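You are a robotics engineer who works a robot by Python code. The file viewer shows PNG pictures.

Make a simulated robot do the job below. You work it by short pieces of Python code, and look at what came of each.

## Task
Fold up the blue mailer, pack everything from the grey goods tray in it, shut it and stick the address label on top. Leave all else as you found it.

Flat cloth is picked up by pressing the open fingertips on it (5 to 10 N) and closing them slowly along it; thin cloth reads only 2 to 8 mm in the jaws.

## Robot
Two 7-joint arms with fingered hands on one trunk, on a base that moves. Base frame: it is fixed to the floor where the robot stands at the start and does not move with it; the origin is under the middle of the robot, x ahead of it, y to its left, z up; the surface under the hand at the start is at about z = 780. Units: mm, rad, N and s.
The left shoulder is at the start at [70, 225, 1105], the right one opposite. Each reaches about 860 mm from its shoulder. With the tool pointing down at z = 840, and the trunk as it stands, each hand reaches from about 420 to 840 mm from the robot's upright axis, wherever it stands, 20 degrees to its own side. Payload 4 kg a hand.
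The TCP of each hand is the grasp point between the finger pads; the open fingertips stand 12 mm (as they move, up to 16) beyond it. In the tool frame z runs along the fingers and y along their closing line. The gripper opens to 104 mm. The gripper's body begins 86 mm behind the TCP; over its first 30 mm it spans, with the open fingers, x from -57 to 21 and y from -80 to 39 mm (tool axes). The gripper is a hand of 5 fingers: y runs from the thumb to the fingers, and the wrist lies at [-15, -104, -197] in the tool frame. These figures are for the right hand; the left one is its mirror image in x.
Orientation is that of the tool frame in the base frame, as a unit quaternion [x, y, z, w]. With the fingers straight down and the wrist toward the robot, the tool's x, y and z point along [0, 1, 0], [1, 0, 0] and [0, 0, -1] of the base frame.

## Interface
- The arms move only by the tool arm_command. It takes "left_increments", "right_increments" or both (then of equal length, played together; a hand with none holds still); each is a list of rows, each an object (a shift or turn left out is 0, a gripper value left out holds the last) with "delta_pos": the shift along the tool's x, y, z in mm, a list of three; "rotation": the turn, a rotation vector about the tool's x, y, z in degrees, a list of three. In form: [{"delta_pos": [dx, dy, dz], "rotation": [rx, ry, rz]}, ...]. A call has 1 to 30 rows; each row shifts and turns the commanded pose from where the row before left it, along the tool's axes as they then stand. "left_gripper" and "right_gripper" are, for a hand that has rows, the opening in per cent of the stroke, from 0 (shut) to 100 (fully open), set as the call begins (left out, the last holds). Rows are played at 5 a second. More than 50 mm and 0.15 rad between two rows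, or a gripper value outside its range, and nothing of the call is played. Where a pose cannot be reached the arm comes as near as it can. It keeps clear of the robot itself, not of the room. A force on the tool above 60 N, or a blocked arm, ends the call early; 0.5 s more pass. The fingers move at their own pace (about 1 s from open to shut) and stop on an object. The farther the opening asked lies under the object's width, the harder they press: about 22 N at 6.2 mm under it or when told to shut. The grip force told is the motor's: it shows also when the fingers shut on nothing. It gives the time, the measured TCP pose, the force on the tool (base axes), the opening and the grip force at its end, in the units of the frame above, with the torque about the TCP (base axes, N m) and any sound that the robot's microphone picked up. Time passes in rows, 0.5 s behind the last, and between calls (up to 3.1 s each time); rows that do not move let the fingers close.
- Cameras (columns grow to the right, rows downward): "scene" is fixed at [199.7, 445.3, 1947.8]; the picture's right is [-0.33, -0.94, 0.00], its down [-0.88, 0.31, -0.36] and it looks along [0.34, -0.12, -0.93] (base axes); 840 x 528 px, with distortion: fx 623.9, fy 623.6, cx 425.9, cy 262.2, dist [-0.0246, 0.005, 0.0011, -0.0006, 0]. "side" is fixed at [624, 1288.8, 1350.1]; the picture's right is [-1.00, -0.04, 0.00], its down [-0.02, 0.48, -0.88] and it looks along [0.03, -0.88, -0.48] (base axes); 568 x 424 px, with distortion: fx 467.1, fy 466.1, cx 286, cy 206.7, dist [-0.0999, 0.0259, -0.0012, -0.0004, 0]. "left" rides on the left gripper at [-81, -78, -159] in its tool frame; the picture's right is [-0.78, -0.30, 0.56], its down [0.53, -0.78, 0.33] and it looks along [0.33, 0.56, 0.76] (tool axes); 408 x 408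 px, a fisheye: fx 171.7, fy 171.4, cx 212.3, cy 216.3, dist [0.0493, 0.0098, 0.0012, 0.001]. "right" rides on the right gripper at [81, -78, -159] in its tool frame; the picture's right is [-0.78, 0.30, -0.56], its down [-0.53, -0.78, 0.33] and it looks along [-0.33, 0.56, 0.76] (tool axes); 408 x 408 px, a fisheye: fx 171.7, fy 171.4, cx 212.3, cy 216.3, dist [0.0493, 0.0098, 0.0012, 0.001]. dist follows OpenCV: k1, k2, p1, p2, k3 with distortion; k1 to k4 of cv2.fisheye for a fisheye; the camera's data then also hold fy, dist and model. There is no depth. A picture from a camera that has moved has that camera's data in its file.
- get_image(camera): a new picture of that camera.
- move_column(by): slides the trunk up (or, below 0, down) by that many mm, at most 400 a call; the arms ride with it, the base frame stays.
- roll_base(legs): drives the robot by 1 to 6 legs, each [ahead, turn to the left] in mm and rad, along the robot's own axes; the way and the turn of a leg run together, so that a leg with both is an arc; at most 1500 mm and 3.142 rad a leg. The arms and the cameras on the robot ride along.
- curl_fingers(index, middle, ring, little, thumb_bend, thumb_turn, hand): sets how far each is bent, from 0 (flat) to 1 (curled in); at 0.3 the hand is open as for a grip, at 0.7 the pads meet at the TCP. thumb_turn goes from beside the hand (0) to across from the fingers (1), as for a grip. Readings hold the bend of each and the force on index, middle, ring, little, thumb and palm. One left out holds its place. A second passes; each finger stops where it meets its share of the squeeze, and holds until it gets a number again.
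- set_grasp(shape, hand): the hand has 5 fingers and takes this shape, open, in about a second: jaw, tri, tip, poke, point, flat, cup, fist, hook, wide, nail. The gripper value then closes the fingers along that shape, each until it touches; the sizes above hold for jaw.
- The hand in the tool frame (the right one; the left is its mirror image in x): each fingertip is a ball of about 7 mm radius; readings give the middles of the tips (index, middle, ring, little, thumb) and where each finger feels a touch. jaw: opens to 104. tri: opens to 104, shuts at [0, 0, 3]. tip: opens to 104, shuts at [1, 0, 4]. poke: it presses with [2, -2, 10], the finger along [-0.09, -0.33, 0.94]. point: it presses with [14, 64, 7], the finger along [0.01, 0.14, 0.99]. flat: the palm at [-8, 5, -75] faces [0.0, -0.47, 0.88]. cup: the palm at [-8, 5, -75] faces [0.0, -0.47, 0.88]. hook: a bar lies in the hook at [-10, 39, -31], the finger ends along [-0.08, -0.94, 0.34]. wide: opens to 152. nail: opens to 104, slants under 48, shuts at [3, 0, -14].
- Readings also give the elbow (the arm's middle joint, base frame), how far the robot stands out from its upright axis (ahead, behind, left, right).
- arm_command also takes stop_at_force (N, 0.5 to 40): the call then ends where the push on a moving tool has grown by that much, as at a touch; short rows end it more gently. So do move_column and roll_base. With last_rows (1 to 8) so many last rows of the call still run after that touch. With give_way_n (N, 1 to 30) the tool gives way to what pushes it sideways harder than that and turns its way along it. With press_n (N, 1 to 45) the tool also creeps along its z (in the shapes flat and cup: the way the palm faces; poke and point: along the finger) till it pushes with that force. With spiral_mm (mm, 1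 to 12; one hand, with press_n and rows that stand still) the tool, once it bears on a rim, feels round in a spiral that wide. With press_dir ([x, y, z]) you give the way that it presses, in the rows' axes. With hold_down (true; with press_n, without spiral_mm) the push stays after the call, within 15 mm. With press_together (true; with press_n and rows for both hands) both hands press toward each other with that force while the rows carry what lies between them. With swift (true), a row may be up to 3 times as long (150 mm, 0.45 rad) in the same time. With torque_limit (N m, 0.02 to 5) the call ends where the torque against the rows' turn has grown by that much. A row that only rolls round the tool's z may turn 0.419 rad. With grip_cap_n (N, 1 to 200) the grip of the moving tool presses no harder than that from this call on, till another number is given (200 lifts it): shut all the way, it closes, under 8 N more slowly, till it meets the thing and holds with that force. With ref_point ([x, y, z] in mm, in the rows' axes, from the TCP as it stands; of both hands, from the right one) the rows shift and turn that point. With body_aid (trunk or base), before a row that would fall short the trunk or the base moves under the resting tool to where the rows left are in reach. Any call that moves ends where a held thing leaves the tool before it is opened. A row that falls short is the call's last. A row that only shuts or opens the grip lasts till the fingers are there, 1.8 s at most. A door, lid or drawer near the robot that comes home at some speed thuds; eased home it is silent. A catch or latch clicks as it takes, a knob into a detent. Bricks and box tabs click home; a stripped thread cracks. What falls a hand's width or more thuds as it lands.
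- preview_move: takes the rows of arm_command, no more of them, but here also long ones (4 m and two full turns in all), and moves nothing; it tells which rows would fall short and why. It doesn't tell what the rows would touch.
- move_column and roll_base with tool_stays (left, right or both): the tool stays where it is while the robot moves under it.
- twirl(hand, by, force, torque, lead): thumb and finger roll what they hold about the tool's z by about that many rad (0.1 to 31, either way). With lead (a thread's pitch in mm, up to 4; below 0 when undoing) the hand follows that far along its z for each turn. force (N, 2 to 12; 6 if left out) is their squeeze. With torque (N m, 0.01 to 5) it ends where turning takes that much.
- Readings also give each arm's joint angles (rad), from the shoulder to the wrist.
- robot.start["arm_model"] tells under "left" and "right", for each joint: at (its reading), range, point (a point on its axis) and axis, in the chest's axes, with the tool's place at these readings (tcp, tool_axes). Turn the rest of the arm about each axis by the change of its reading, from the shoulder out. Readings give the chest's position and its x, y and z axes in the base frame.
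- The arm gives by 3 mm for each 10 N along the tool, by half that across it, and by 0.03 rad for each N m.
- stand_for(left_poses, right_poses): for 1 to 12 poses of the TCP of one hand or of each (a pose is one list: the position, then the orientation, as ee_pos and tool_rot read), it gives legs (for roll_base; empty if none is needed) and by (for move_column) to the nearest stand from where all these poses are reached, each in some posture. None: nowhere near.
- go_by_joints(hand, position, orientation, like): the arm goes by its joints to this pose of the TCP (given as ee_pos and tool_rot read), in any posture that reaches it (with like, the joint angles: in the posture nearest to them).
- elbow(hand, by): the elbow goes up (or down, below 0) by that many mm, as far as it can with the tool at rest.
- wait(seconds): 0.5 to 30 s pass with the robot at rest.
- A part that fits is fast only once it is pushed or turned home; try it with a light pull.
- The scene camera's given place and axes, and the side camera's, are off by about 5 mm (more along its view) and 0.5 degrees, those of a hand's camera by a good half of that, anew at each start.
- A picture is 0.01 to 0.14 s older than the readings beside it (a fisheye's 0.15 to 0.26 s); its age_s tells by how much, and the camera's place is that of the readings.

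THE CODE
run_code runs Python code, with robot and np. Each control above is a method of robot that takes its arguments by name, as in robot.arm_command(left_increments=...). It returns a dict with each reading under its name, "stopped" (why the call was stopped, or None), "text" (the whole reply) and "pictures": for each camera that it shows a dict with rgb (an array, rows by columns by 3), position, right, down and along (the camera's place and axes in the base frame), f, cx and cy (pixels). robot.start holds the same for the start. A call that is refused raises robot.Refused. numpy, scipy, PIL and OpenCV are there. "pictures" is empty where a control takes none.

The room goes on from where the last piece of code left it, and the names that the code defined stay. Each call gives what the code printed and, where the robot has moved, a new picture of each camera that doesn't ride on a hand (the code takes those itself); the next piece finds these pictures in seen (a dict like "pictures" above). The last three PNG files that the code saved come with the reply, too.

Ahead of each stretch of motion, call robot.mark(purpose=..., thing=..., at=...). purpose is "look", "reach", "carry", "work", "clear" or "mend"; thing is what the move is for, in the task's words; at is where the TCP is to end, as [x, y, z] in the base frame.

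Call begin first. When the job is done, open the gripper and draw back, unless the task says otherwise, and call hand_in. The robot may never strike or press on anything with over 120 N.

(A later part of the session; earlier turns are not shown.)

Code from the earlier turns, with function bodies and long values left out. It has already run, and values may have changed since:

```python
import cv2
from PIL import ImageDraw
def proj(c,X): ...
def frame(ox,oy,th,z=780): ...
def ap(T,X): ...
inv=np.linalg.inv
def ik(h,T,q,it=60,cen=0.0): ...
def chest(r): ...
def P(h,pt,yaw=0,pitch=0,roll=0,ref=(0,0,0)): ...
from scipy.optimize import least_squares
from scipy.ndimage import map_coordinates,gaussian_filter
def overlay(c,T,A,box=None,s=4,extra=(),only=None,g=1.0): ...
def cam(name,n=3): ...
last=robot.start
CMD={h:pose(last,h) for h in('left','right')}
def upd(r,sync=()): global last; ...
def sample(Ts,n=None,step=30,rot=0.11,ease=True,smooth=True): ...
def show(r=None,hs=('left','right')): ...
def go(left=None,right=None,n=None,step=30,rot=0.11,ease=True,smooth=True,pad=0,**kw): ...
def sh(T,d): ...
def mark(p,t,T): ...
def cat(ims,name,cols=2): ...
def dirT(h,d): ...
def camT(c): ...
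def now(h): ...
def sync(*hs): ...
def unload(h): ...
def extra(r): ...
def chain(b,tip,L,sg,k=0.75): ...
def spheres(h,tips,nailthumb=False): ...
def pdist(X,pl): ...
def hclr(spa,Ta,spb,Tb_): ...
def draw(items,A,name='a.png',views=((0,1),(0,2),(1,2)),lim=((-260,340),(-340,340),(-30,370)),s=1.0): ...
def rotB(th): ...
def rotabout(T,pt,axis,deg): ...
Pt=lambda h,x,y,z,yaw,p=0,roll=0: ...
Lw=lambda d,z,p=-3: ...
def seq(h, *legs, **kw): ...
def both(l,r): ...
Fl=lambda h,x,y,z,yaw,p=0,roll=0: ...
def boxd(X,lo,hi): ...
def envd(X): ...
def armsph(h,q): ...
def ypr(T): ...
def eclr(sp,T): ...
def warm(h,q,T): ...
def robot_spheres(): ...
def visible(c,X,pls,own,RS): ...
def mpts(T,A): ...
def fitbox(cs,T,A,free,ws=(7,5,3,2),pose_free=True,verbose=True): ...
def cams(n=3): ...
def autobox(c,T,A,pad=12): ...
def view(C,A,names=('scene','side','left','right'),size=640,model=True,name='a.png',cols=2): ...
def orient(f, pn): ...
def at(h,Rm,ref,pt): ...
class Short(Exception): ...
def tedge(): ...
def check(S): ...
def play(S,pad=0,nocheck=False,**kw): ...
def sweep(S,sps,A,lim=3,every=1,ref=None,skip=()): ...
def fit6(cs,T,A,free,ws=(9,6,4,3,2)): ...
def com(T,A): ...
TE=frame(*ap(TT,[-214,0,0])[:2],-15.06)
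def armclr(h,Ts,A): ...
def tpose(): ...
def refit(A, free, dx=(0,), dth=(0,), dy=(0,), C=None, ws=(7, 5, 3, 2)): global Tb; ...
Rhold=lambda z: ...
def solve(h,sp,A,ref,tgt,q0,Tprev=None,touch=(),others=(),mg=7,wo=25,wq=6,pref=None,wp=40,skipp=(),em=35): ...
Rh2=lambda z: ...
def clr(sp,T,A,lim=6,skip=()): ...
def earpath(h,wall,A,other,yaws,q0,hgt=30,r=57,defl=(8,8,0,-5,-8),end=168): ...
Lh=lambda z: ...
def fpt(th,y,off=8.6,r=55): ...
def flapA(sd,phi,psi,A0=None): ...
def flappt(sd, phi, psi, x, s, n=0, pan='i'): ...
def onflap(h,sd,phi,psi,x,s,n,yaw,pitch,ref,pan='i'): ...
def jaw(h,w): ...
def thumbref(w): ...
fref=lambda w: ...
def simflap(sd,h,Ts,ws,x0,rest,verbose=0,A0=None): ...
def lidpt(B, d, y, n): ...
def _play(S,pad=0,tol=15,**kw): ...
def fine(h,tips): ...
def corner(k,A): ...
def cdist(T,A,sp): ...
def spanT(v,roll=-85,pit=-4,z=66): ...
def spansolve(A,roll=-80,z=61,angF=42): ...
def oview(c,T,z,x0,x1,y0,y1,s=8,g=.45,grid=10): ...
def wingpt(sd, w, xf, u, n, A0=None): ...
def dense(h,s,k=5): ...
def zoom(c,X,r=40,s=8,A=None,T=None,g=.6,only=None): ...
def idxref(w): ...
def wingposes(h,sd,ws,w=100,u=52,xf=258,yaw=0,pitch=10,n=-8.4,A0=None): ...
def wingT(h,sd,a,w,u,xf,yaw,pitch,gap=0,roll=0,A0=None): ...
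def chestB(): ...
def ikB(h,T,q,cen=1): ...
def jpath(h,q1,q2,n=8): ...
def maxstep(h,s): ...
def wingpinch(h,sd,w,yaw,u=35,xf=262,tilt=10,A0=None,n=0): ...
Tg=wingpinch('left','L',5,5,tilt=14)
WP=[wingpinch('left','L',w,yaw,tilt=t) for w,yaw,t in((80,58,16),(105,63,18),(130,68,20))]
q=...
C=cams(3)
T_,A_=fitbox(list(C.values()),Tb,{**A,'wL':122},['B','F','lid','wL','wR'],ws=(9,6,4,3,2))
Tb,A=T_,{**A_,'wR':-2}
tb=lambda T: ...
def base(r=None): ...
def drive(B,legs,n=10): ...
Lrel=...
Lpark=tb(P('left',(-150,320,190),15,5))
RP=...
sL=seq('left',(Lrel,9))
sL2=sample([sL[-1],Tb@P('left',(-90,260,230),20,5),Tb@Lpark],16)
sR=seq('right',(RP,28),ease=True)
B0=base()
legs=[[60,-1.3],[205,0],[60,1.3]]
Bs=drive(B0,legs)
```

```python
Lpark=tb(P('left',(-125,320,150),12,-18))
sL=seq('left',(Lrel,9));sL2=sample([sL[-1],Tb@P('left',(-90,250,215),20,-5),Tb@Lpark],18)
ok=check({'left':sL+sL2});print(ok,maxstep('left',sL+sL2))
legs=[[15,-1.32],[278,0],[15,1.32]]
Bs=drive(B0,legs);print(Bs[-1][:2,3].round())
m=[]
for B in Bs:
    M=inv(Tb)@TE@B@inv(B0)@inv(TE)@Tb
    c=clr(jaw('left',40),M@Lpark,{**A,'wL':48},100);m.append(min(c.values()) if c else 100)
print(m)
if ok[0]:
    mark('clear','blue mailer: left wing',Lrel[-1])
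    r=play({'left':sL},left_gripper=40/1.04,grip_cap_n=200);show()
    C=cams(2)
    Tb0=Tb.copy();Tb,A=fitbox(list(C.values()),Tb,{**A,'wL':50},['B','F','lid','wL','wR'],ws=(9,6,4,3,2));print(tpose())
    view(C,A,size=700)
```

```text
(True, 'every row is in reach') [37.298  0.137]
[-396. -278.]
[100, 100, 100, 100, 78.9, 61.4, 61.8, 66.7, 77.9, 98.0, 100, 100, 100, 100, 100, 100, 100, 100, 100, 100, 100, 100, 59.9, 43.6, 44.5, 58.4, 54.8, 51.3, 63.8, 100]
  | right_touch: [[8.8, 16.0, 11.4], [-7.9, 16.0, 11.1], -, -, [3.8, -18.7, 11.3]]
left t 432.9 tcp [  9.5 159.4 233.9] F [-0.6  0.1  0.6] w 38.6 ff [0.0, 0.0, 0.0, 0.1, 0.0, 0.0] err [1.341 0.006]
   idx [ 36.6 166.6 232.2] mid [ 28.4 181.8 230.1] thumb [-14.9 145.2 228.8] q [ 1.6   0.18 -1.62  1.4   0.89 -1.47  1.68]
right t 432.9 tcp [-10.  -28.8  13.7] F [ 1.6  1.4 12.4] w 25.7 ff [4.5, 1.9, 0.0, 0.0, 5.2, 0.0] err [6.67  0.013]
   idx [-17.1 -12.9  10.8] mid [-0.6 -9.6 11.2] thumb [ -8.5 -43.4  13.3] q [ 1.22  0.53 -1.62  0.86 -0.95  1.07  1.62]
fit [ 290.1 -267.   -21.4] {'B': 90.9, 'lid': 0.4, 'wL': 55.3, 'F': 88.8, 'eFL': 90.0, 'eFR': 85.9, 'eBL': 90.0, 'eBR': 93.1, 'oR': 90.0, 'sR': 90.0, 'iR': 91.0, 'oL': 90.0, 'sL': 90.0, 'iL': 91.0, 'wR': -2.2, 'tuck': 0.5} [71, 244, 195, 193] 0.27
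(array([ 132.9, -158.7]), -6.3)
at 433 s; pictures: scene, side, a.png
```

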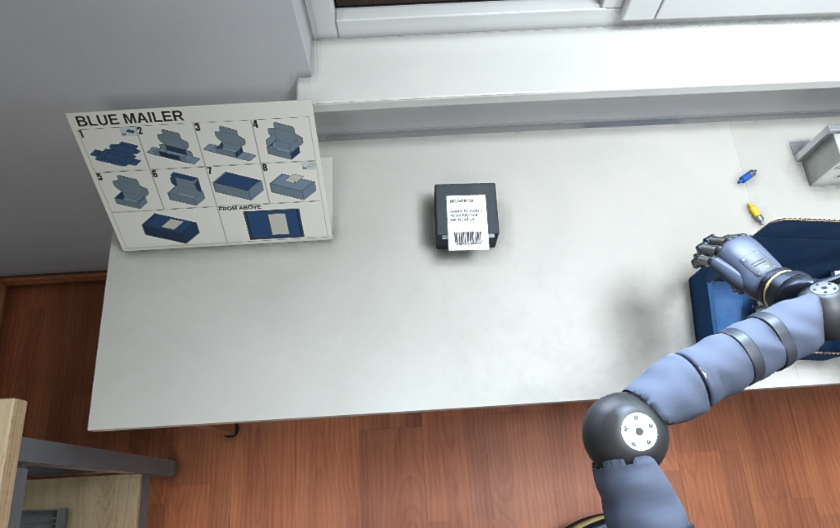

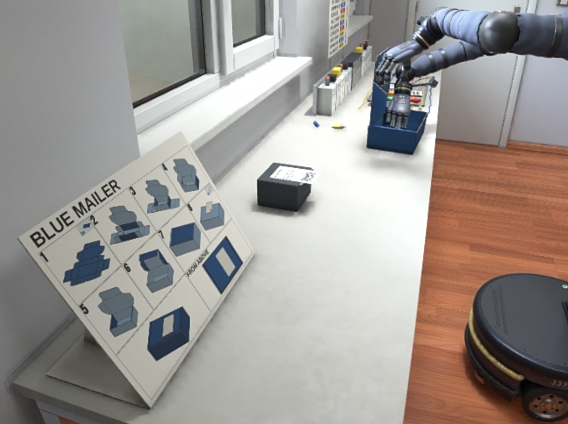

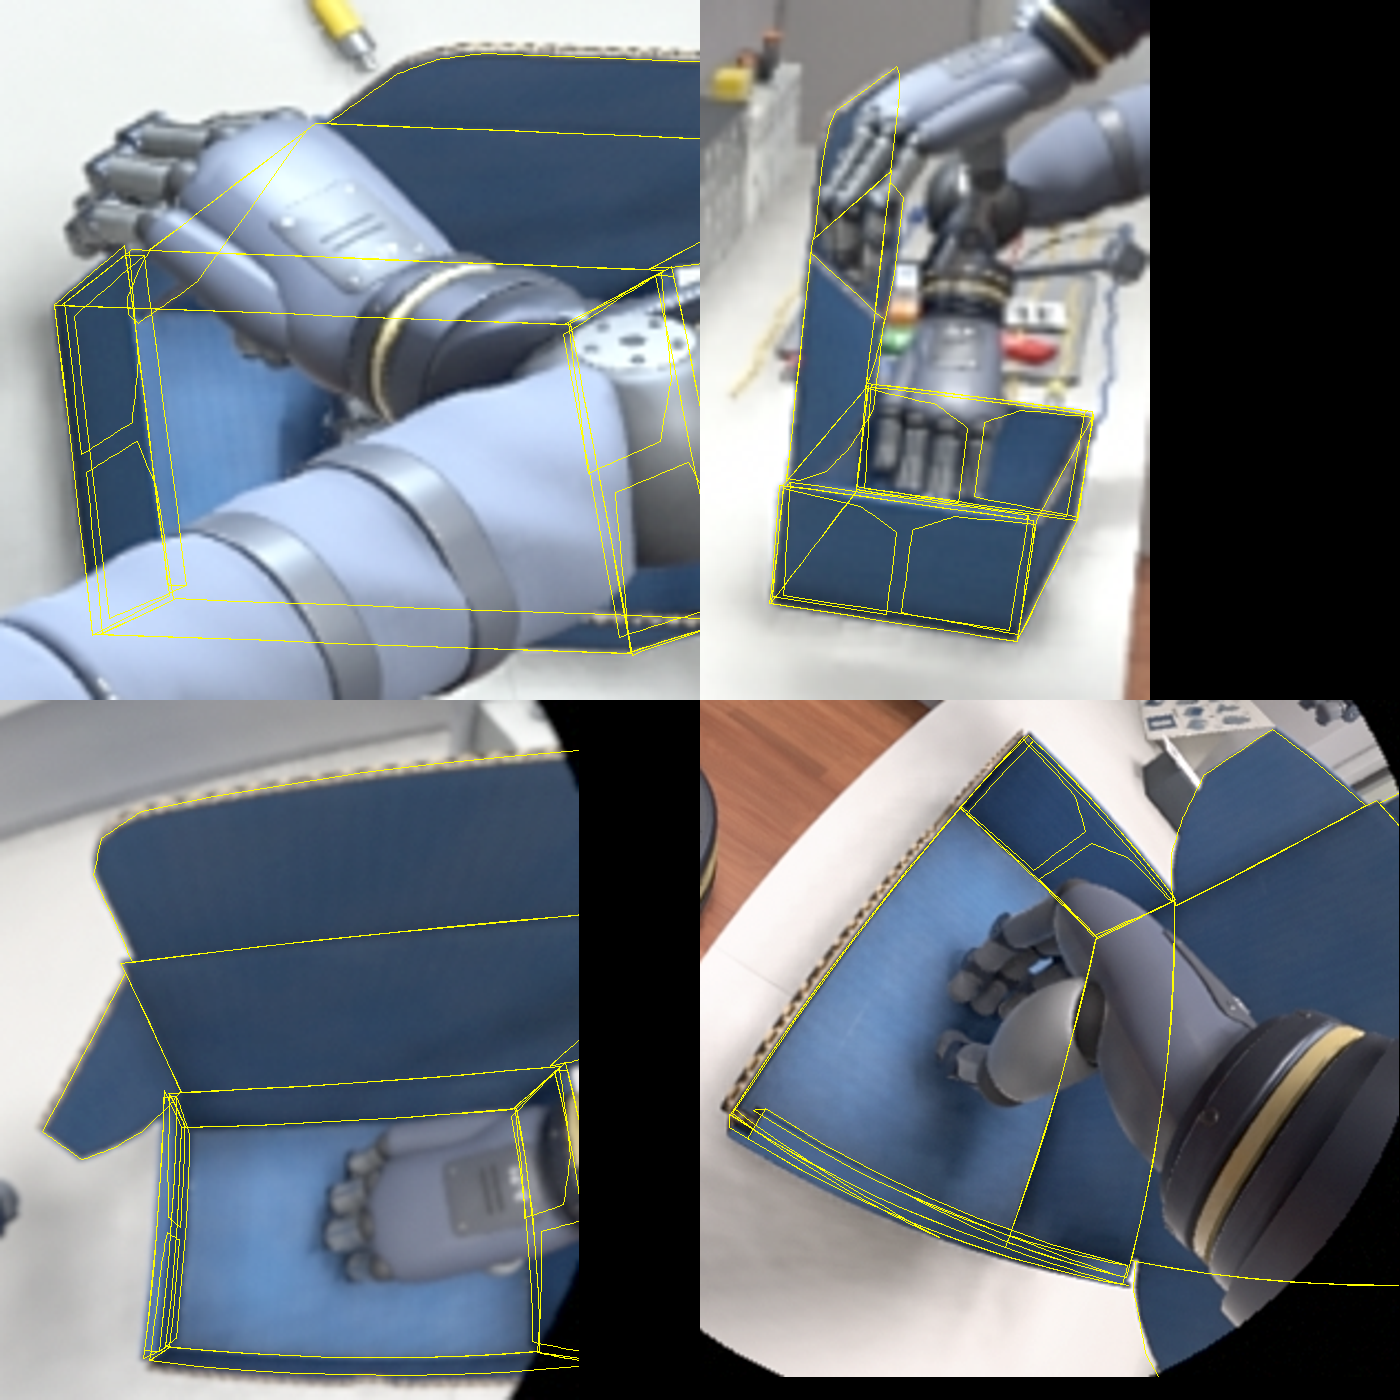

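```python
RPw=[sh(T,(0,0,14)) for T in RP[:-1]]+[tb(P('right',(-30,-570,214),-12,10))]
RPw[0]=P('right',(-14,-38,125),92,5)
sR=seq('right',(RPw,30));sL2=sample([CMD['left'],Tb@P('left',(-90,250,215),20,-5),Tb@tb(P('left',(-125,320,150),12,-18))],18)
S=both(sL2,sR);print(maxstep('right',sR),maxstep('left',sL2),check(S))
print([clr(jaw('right',50),sh(inv(Tb)@T,(0,0,-14)),A,12) for T in sR[3:14]])
mark('clear','blue mailer',RPw[-1])
r=play(S,tol=30,right_gripper=45);sync('right');show()
C=cams(3)
Tb,A=fitbox(list(C.values()),Tb,A,['B','F','lid','wL','wR'],ws=(7,5,3,2));print(tpose())
cat([overlay(C['right'],Tb,None,(0,0,408,408),2.2,g=.9),overlay(C['side'],Tb,None,(330,40,470,160),6,g=1.1)],'a.png',2)
```

```text
[34.972  0.136] [37.298  0.052] (True, 'every row is in reach')
[{}, {}, {}, {}, {}, {}, {}, {}, {}, {}, {}]
left t 440.0 tcp [-307.4  448.3  149.6] F [-1.2  0.2  0. ] w 38.6 ff [0.0, 0.0, 0.0, 0.0, 0.0, 0.0] err [2.225 0.005]
   idx [-282.3  450.3  137.1] mid [-288.   466.7  136.9] thumb [-333.8  438.8  155.4] q [ 1.48  1.48 -1.69  2.37  1.11 -1.3   1.18]
right t 440.0 tcp [-113.6 -428.9  196.5] F [-0.8 -0.5 -0.1] w 46.0 ff [0.0, 0.0, 0.0, 0.0, 0.0, 0.0] err [1.989 0.004]
   idx [ -83.2 -425.8  197.8] mid [ -84.7 -442.4  197.7] thumb [-143.4 -426.3  188.3] q [ 0.76  1.82 -1.09  1.8   1.36 -0.44  0.44]
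fit [ 291.2 -266.8  -21.1] {'B': 91.7, 'lid': -0.6, 'wL': 56.2, 'F': 85.0, 'eFL': 90.0, 'eFR': 85.9, 'eBL': 90.0, 'eBR': 93.1, 'oR': 90.0, 'sR': 90.0, 'iR': 91.0, 'oL': 90.0, 'sL': 90.0, 'iL': 91.0, 'wR': -1.2, 'tuck': 0.5} [280, 323, 11, 109] 0.27
(array([ 133.9, -158.3]), -6.1)
at 440 s; pictures: scene, side, a.png
```

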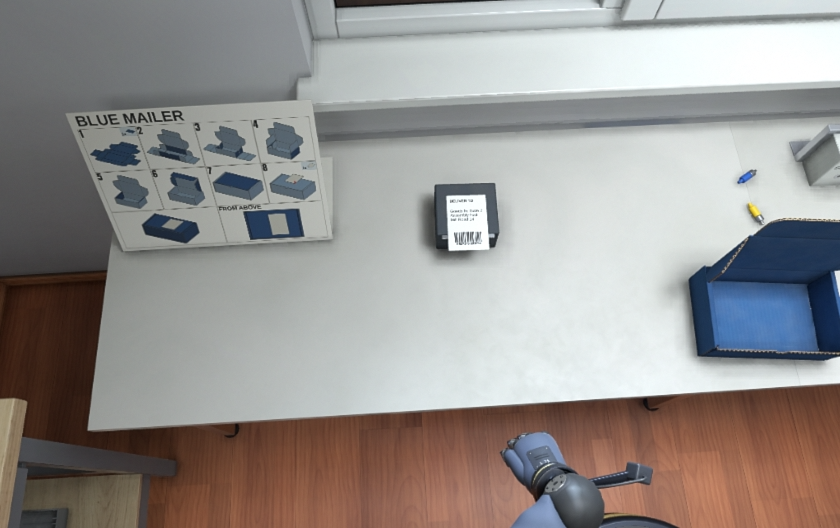

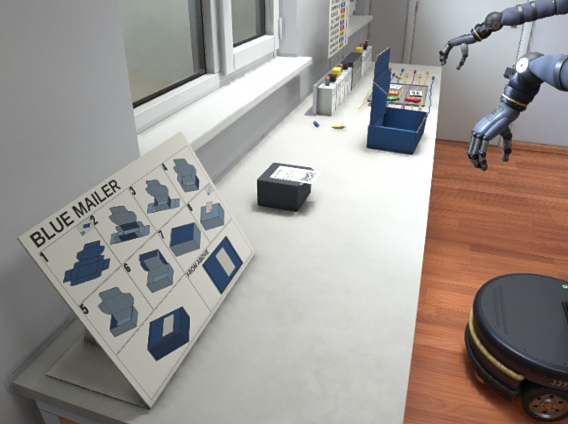

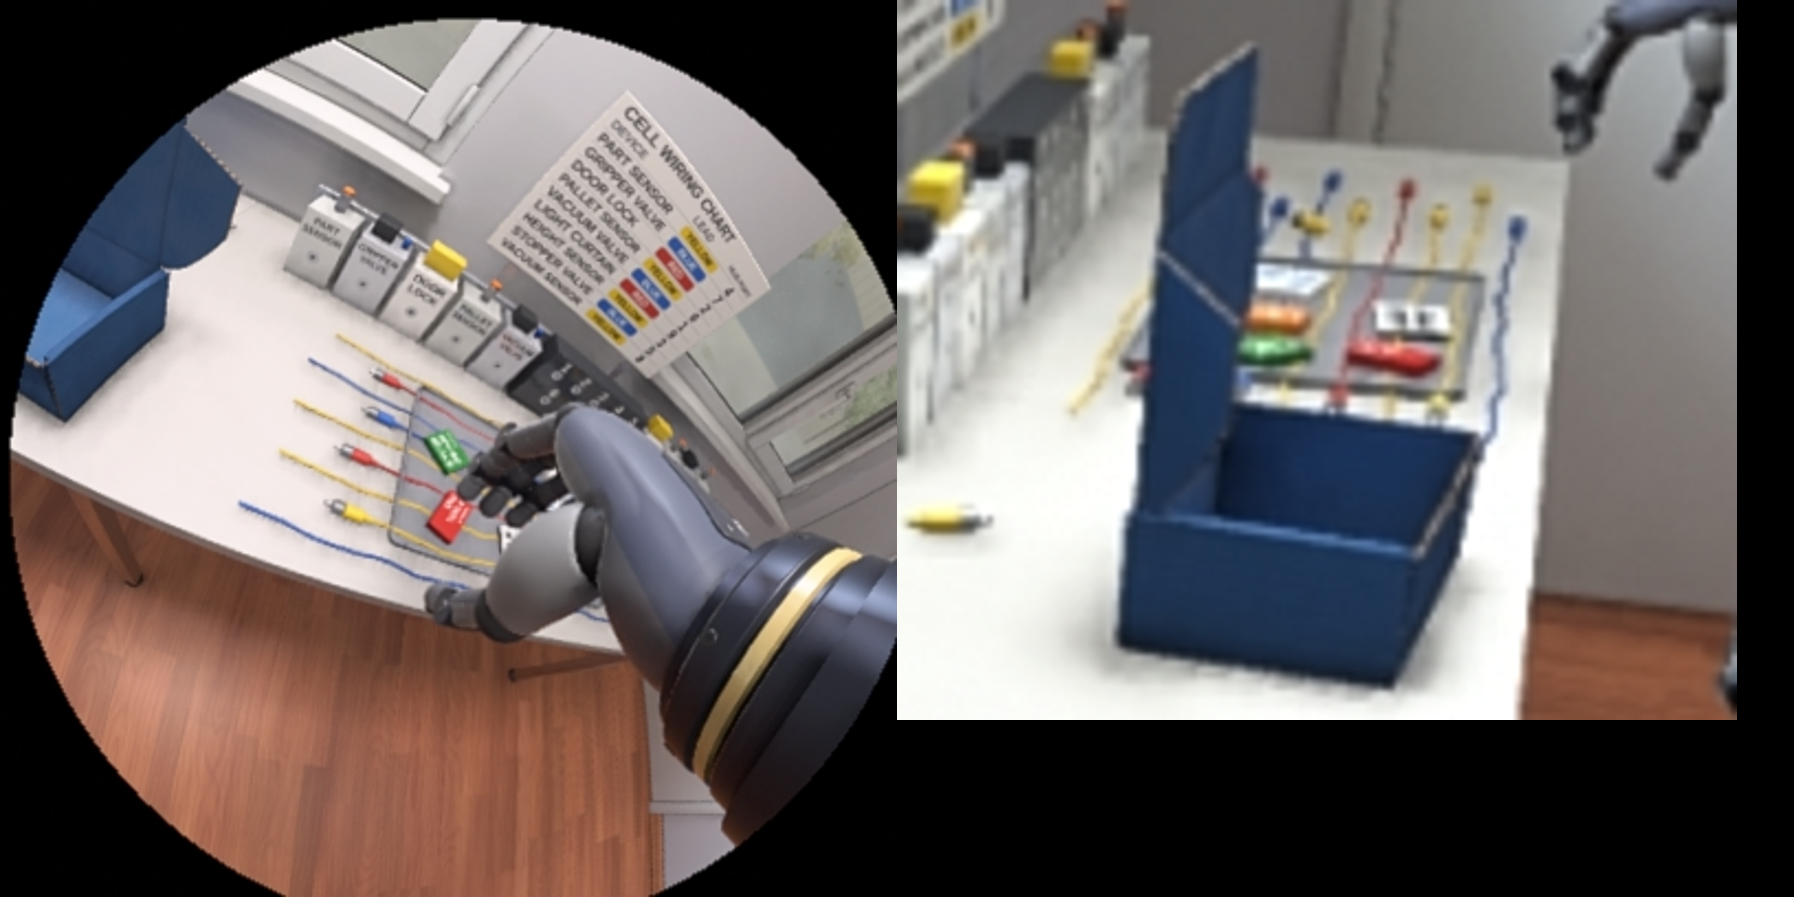

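```python
Cr0=cam('right',6);Cs0=cam('side',8)
B0=base();legs=[[15,-1.32],[280,0],[15,1.32]]
Bs=drive(B0,legs)
Tend=TE@Bs[-1]@inv(B0)@inv(TE)@CMD['right']
robot.mark(purpose='reach',thing='goods in the grey goods tray',at=[float(v) for v in Tend[:3,3]])
r=upd(robot.roll_base(legs=legs));extra(r);sync('left','right')
print(r['stopped'],base()[:2,3].round(1),r['robot x, y, heading'],r['chest position'])
for hh in('left','right'):print((inv(TE)@CMD[hh])[:3,3].round(),ypr(inv(TE)@CMD[hh]))
C=cams(6)
cat([overlay(C['right'],Tb,A,(0,0,408,408),2.2,g=.9),overlay(C['left'],Tb,A,(0,0,408,408),2.2,g=.9)],'a.png',2)
oview(C['right'],TE,8,20,340,-1000,-520,s=3,g=1.0,grid=50).save('b.png')
```

```text
None [-394.4 -282.4] [-251.2, -249.4, -0.22] [-250.4, -251.5, 1201.1]
[-42.  46. 149.] [ 14. -18.  -0.]
[  89. -846.  195.] [-9. 10.  1.]
at 448 s; pictures: scene, side, a.png, b.png
```

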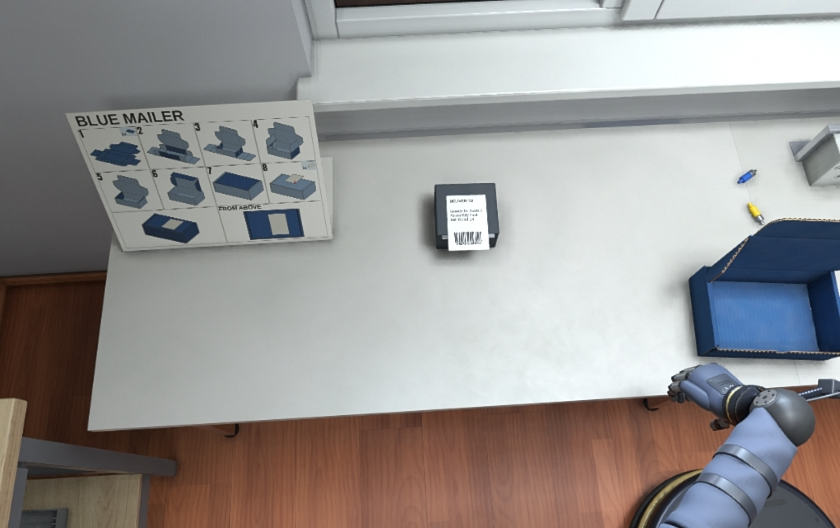

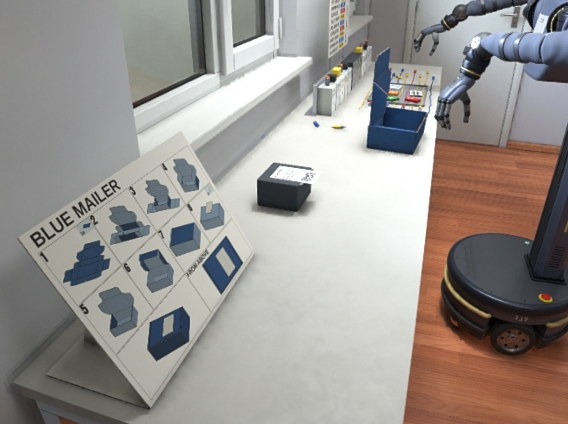

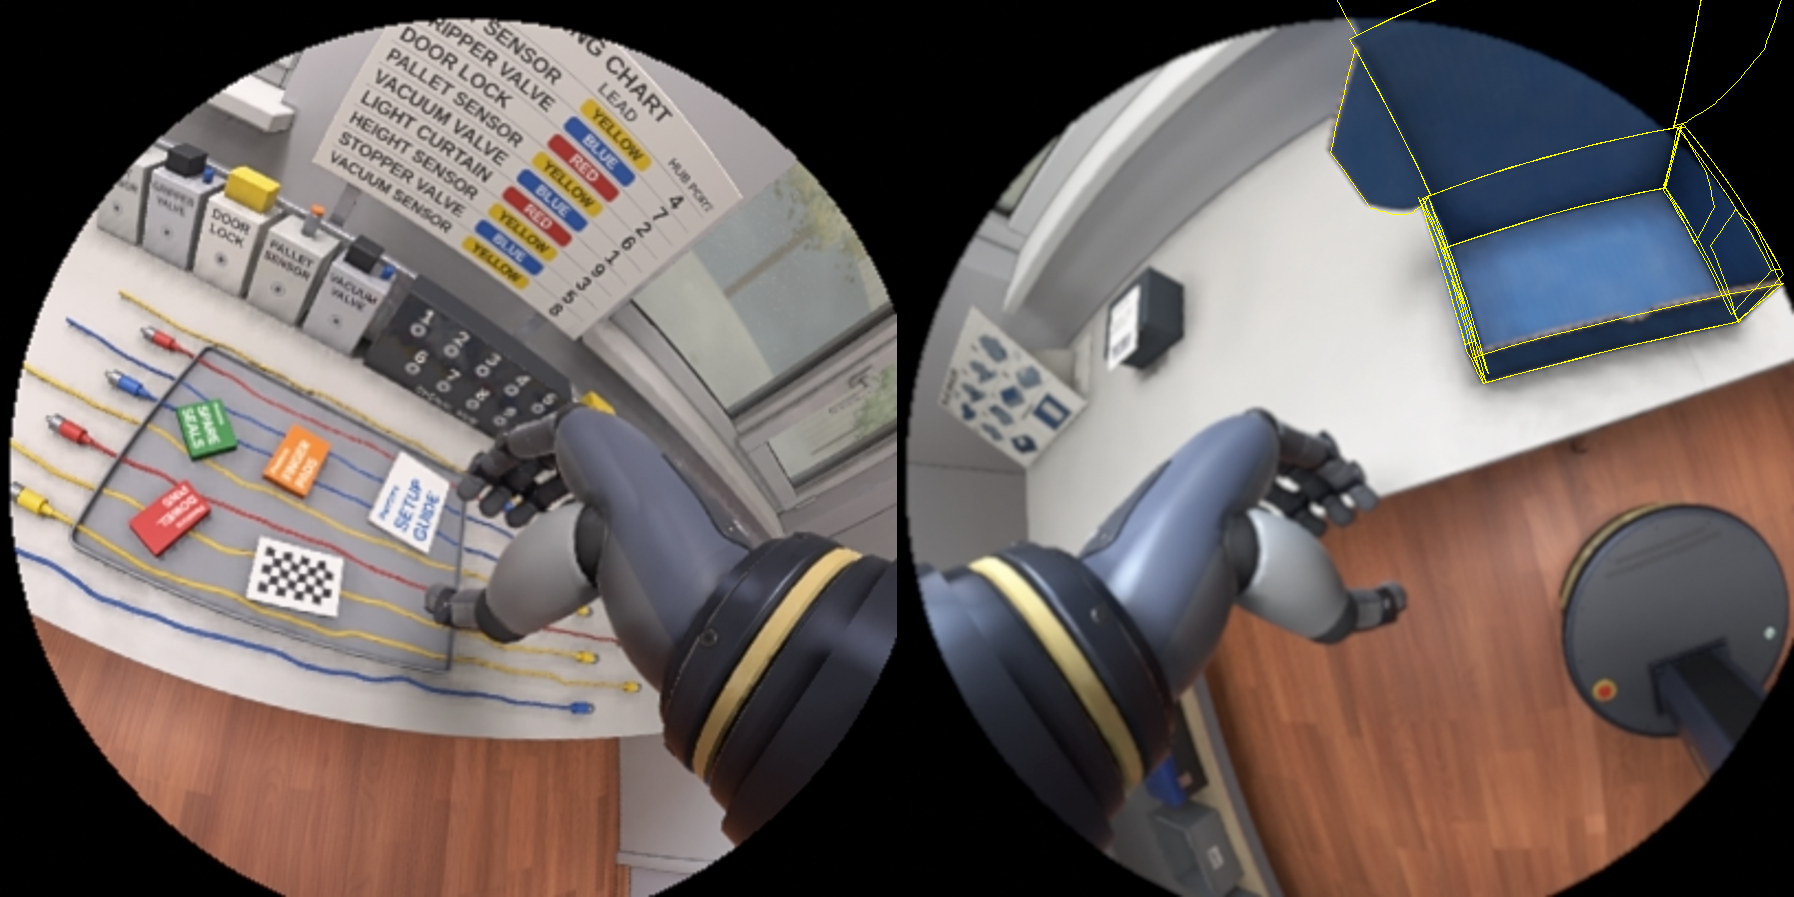

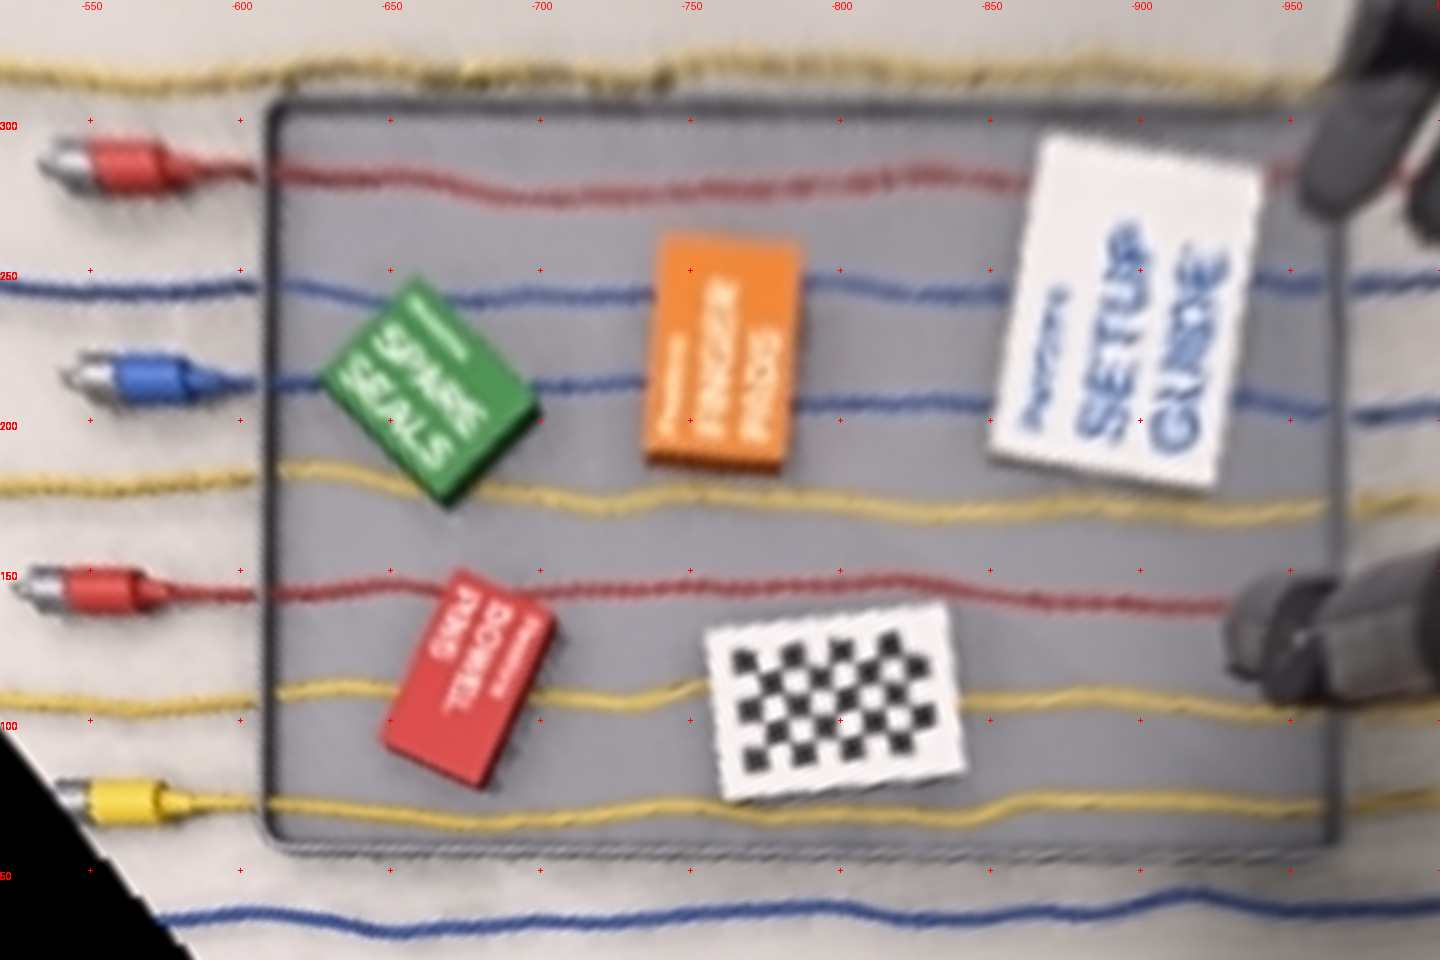

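```python
Cr1=C['right'];Cs1=C['side']
def ortho(c,z,x0,x1,y0,y1,s=3,T=None):
    xs=x1-(np.arange(int((x1-x0)*s))+.5)/s;ys=y1-(np.arange(int((y1-y0)*s))+.5)/s
    X,Y=np.meshgrid(xs,ys,indexing='ij');uv=proj(c,ap(TE if T is None else T,np.stack([X,Y,np.full_like(X,z)],-1))).astype(np.float32)
    return cv2.remap(np.asarray(c['rgb']).astype(np.float32),uv[...,0],uv[...,1],cv2.INTER_CUBIC)
def ncc(a,b):
    a=a-a.mean((0,1));b=b-b.mean((0,1));return (a*b).sum()/np.sqrt((a*a).sum()*(b*b).sum())
reg={'green':(185,240,-685,-640),'red':(95,145,-700,-660),'plugR':(130,155,-580,-525),'plugB':(200,228,-590,-540),'rimcorner':(48,70,-630,-598),'cordY':(170,192,-600,-520)}
for k,b in reg.items():
    zs=np.arange(-6,30,1.);v=[ncc(ortho(Cr0,z,*b),ortho(Cr1,z,*b)) for z in zs];print(k,zs[np.argmax(v)],np.max(v).round(2))
cat([oview(Cr0,TE,8,40,320,-860,-520,s=2.6,g=1.0,grid=50),oview(Cr1,TE,8,40,320,-860,-520,s=2.6,g=1.0,grid=50)],'a.png',2)
cat([overlay(Cr1,Tb,None,(45,165,215,295),8,g=1.2)],'b.png',1)
cat([overlay(Cs1,Tb,None,(380,78,435,110),24,g=1.2)],'c.png',1)
```

```text
green 19.0 0.71
red 16.0 0.6
plugR 14.0 0.84
plugB 14.0 0.85
rimcorner 5.0 0.85
cordY 13.0 0.89
at 448 s; pictures: a.png, b.png, c.png
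```

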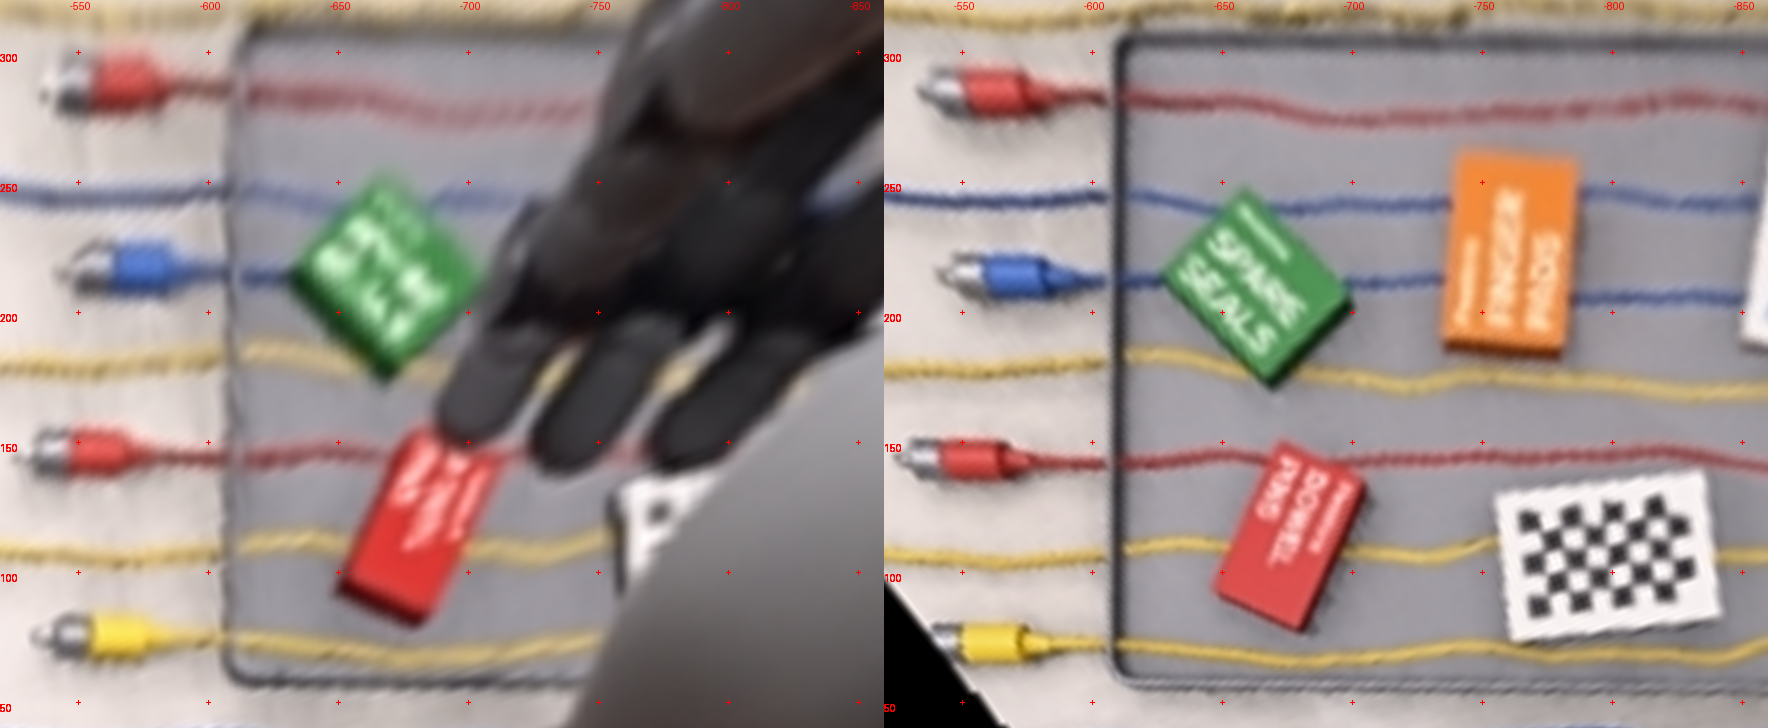

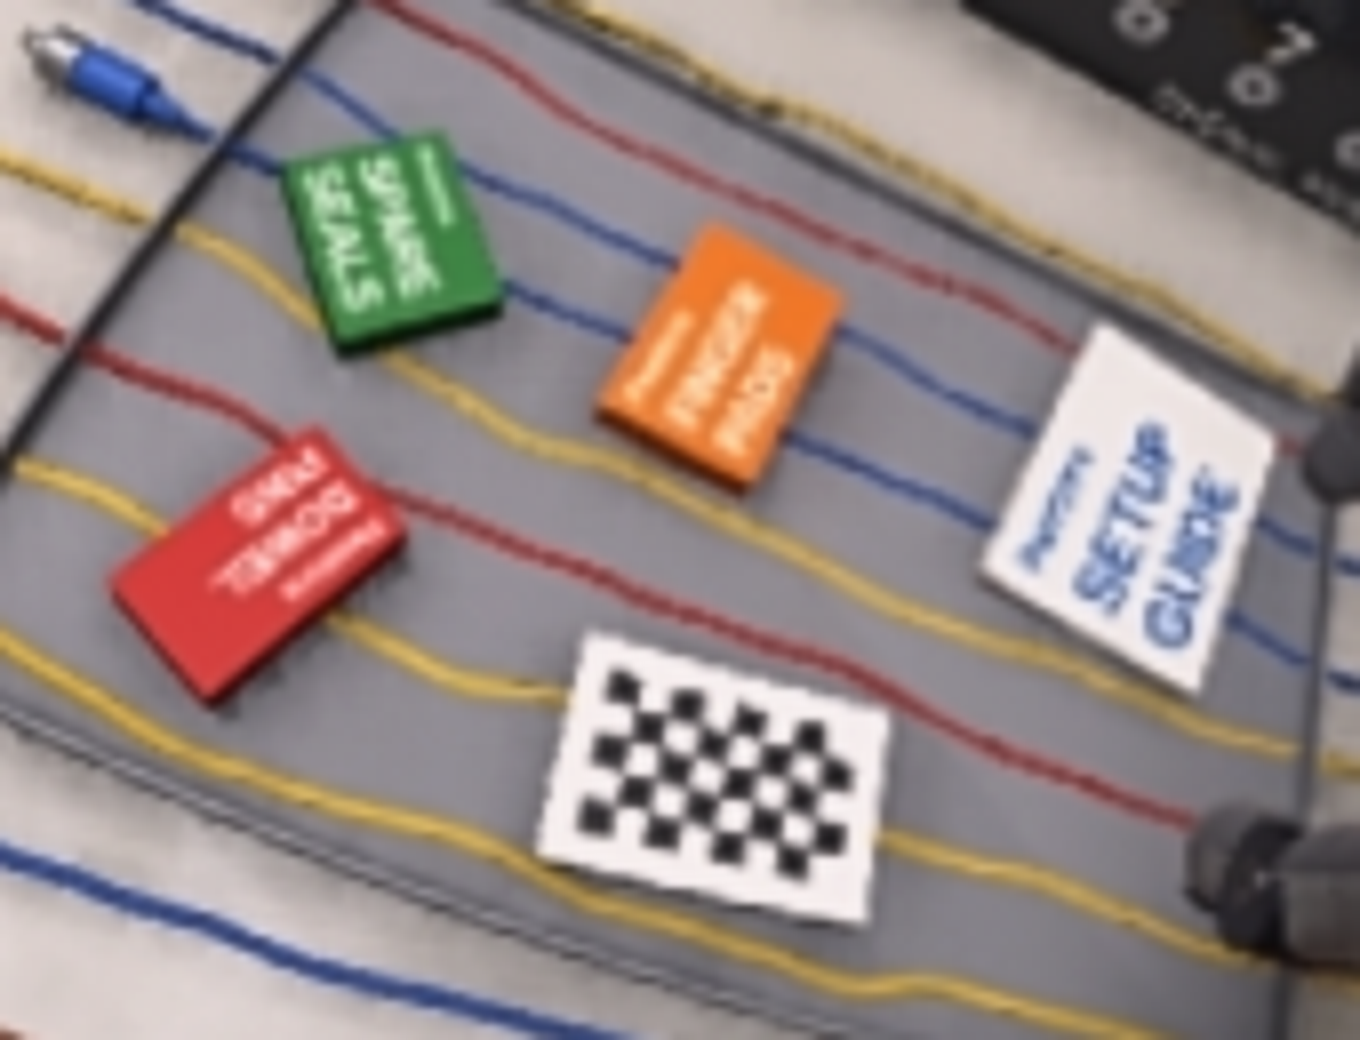

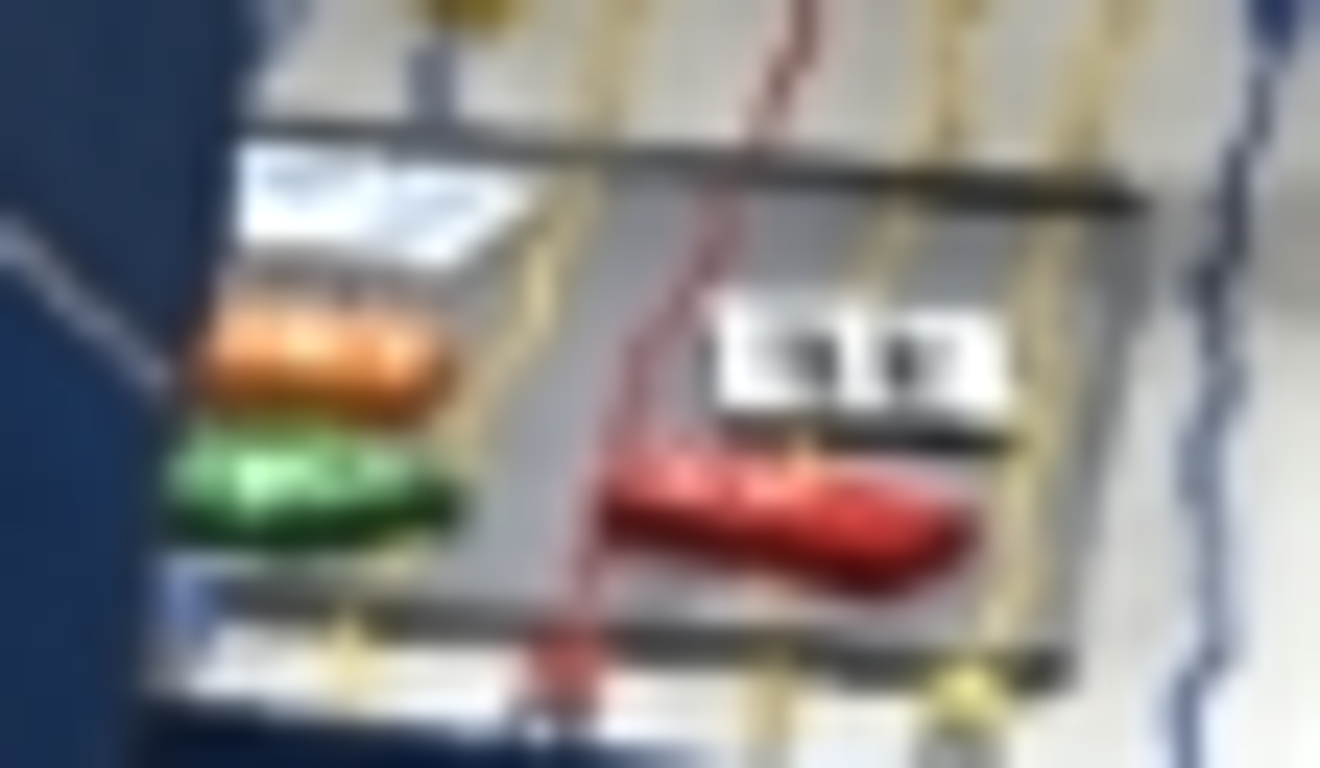

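```python
G={'guide':dict(x=236.5,y=-895.8,yaw=-99.1,w=74.5,l=106,z=9),'plate':dict(x=106.3,y=-798.8,yaw=-82.5,w=80.8,l=57,z=10),
   'red':dict(x=112.8,y=-677.5,yaw=-23,w=63,l=35,z=14),'green':dict(x=208,y=-665,yaw=-43.5,w=45,l=56,z=14),'orange':dict(x=220.4,y=-761.2,yaw=-4.4,w=71,l=46,z=15)}
def gpose(g,z=15,dz=0): return tb(P('right',(g['x'],g['y'],z+dz),g['yaw'],0.8,0,(-2,-1,0)))
ch0=chest(last);B0=base()
for leg in ([0,0],[55,0],[45,.17],[60,.1]):
    B=drive(B0,[leg])[-1];ch=TE@B@inv(B0)@inv(TE)@ch0;print(leg,B[:2,3].round())
    for k,T in [(k,gpose(g)) for k,g in G.items()]+[('box-40',P('right',(0,-40,15))),('box56',P('right',(0,56,15))),('box56up',P('right',(0,56,125)))]:
        q,e,p=ik('right',inv(ch)@Tb@T,np.array([.8,.6,-.9,1.3,.5,-1.2,.5]),100,1);print('  ',k,q.round(2),round(e,1))
```

```text
[0, 0] [-394. -282.]
   guide [ 1.16  0.5  -0.47  0.1  -0.03 -1.18  1.52] 21.2
   plate [ 0.45  1.04 -0.68  1.55  0.46 -1.57  1.84] 0.0
   red [ 0.25  1.15 -0.65  1.87  0.43 -1.06  1.21] 0.0
   green [ 0.59  0.8  -0.74  1.51  0.32 -1.35  1.32] 0.0
   orange [ 0.57  1.01 -0.69  1.25  0.99 -0.75  0.24] 0.0
   box-40 [ 0.78  0.05 -1.25  1.47  0.12 -1.55  1.35] 0.0
   box56 [ 0.98 -0.23 -1.46  1.07  0.3  -1.43  1.5 ] 0.0
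   box56up [ 1.3  -0.19 -1.57  1.26  0.66 -1.56  1.61] 0.0
[55, 0] [-339. -280.]
   guide [ 0.82  0.73 -0.54  0.72  0.22 -1.44  1.6 ] 0.0
   plate [ 0.24  1.18 -0.59  1.74  0.5  -1.56  1.95] 0.0
   red [ 0.07  1.3  -0.62  2.03  0.36 -1.01  1.4 ] 0.0
   green [ 0.46  0.93 -0.72  1.73  0.33 -1.38  1.43] 0.0
   orange [ 0.39  1.18 -0.67  1.47  0.97 -0.67  0.41] 0.0
   box-40 [ 0.62  0.05 -1.2   1.65 -0.04 -1.67  1.31] 0.0
   box56 [ 0.88 -0.19 -1.45  1.28  0.2  -1.59  1.55] 0.0
   box56up [ 1.36 -0.17 -1.67  1.46  0.74 -1.64  1.8 ] 0.0
[45, 0.17] [-350. -277.]
   guide [ 0.61  0.98 -0.48  0.83  0.41 -1.43  1.67] 0.0
   plate [-0.24  1.48 -0.37  1.79  0.7  -1.33  2.2 ] 0.0
   red [-0.07  1.63 -0.76  2.07  0.24 -0.83  1.89] 0.0
   green [ 0.2   1.17 -0.58  1.8   0.42 -1.29  1.58] 0.0
   orange [ 0.1   1.47 -0.67  1.51  1.04 -0.4   0.65] 0.0
   box-40 [ 0.5   0.18 -1.01  1.77 -0.11 -1.72  1.27] 0.0
   box56 [ 0.76 -0.01 -1.25  1.44  0.07 -1.68  1.49] 0.0
   box56up [ 1.39  0.04 -1.69  1.61  0.78 -1.67  1.9 ] 0.0
[60, 0.1] [-335. -277.]
   guide [ 0.65  0.92 -0.51  0.87  0.36 -1.46  1.67] 0.0
   plate [-0.12  1.35 -0.37  1.81  0.59 -1.45  2.08] 0.0
   red [-0.09  1.54 -0.66  2.09  0.28 -0.89  1.73] 0.0
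   green [ 0.29  1.1  -0.63  1.81  0.38 -1.34  1.54] 0.0
   orange [ 0.19  1.39 -0.66  1.53  1.01 -0.5   0.58] 0.0
   box-40 [ 0.49  0.11 -1.05  1.75 -0.14 -1.71  1.25] 0.0
   box56 [ 0.79 -0.08 -1.34  1.41  0.1  -1.67  1.52] 0.0
   box56up [ 1.4  -0.05 -1.7   1.58  0.79 -1.67  1.91] 0.0
at 448 s; pictures: none, as the robot has not moved
```

```python
def fitrect(cs,g,free=('x','y','yaw','w','l'),T=None,ws=(4,3,2)):
    # rectangle: w along yaw, l across; top face at z
    T=TE if T is None else T;g=dict(g);RS=robot_spheres();x=np.array([g[k] for k in free],float);x0=x.copy()
    t=np.linspace(-.42,.42,15)
    U=np.vstack([np.c_[t,t*0+.5],np.c_[t,t*0-.5],np.c_[t*0+.5,t],np.c_[t*0-.5,t]]);Dn=np.repeat([[0,1],[0,-1],[1,0],[-1,0]],15,0)
    def pts(x,off=0):
        h={**g,**dict(zip(free,x))};return ap(T@frame(h['x'],h['y'],h['yaw'],h['z']),np.c_[U*[h['w'],h['l']]+Dn*off,np.zeros(len(U))])
    for w in ws:
        obs=[]
        for c in cs:
            I=gaussian_filter(np.sqrt(np.asarray(c['rgb'],float)),(.5,.5,0));ts=np.arange(-w-1,w+1.01,.25)
            Q=np.stack([proj(c,pts(x,o)) for o in ts],1);v=np.stack([map_coordinates(I[...,k],[Q[...,1],Q[...,0]],order=1,mode='nearest') for k in range(3)],-1)
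            gr=np.linalg.norm(v[:,4:]-v[:,:-4],axis=2)*np.exp(-.5*(ts[2:-2]/w/1.3)**2);j=gr.argmax(1)
            X=pts(x);cp=np.array(c['position']);d=X-cp;L=np.linalg.norm(d,axis=1);d/=L[:,None]
            S_,r_=np.array([s[0] for s in RS]) if not isinstance(RS,tuple) else RS[0],np.array([s[1] for s in RS]) if not isinstance(RS,tuple) else RS[1]
            tt=(S_-cp)@d.T;dd=np.sqrt(np.maximum(((S_-cp)**2).sum(1)[:,None]-tt**2,0));occ=((dd<r_[:,None]+2)&(tt>25)&(tt<L[None])).any(0)
            m=(j>0)&(j<gr.shape[1]-1)&~occ&(gr.max(1)>.3);uv=Q[np.arange(len(U)),j+2]
            tn=proj(c,X+ap(T@frame(0,0,{**g,**dict(zip(free,x))}['yaw'],0),np.c_[-Dn[:,1],Dn[:,0],0*Dn[:,0]])-T[:3,3])-proj(c,X);tn/=np.linalg.norm(tn,axis=1)[:,None]
            obs.append((c,m,uv,tn[:,::-1]*[1,-1]))
        f=lambda x:np.concatenate([((proj(c,pts(x))-uv)*n).sum(1)[m] for c,m,uv,n in obs]+[(x-x0)*.15])
        x=least_squares(f,x,loss='cauchy',f_scale=.5).x
    g.update({k:round(float(v),1) for k,v in zip(free,x)});print(g,[int(o[1].sum()) for o in obs]);return g
def drawrect(c,gs,box,s,T=None,gm=1.0):
    T=TE if T is None else T;im=overlay(c,Tb,None,box,s,g=gm);D=ImageDraw.Draw(im)
    for g in gs:
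        cr=np.array([[-.5,-.5],[.5,-.5],[.5,.5],[-.5,.5],[-.5,-.5]])*[g['w'],g['l']];pp=np.vstack([np.linspace(a,b,8) for a,b in zip(cr[:-1],cr[1:])])
        uv=(proj(c,ap(T@frame(g['x'],g['y'],g['yaw'],g['z']),np.c_[pp,np.zeros(len(pp))]))+.5-box[:2])*s;D.line([tuple(p) for p in uv],fill=(255,0,255),width=1)
    return im
Tpre=gpose(G['guide'],15,60)
mark('reach','setup guide in the grey goods tray',gpose(G['guide']))
r=upd(robot.roll_base(legs=[[45,0.12]]));extra(r);sync('left','right');print(base()[:2,3].round(1),r['robot x, y, heading'])
Cr2=cam('right',4)
r=go(right=[Tpre],right_gripper=92/1.04);show(hs=['right'])
Cr3=cam('right',5)
cat([drawrect(c,G.values(),(0,100,300,400),3) for c in(Cr2,Cr3)],'a.png',2)
```

```text
[-345.5 -282.4] [-204.0, -262.1, -0.102]
right t 454.1 tcp [ 182.3 -722.    75.1] F [-0.6 -0.7  0.4] w 93.1 ff [0.0, 0.1, 0.1, 0.0, 0.0, 0.1] err [1.6   0.006]
   idx [ 186.5 -775.1   71.6] mid [ 168.4 -774.7   71.6] thumb [ 184.6 -668.1   71.4] q [ 0.93  1.1  -1.01  0.94  0.7  -1.49  1.76]
at 454 s; pictures: scene, side, a.png
```

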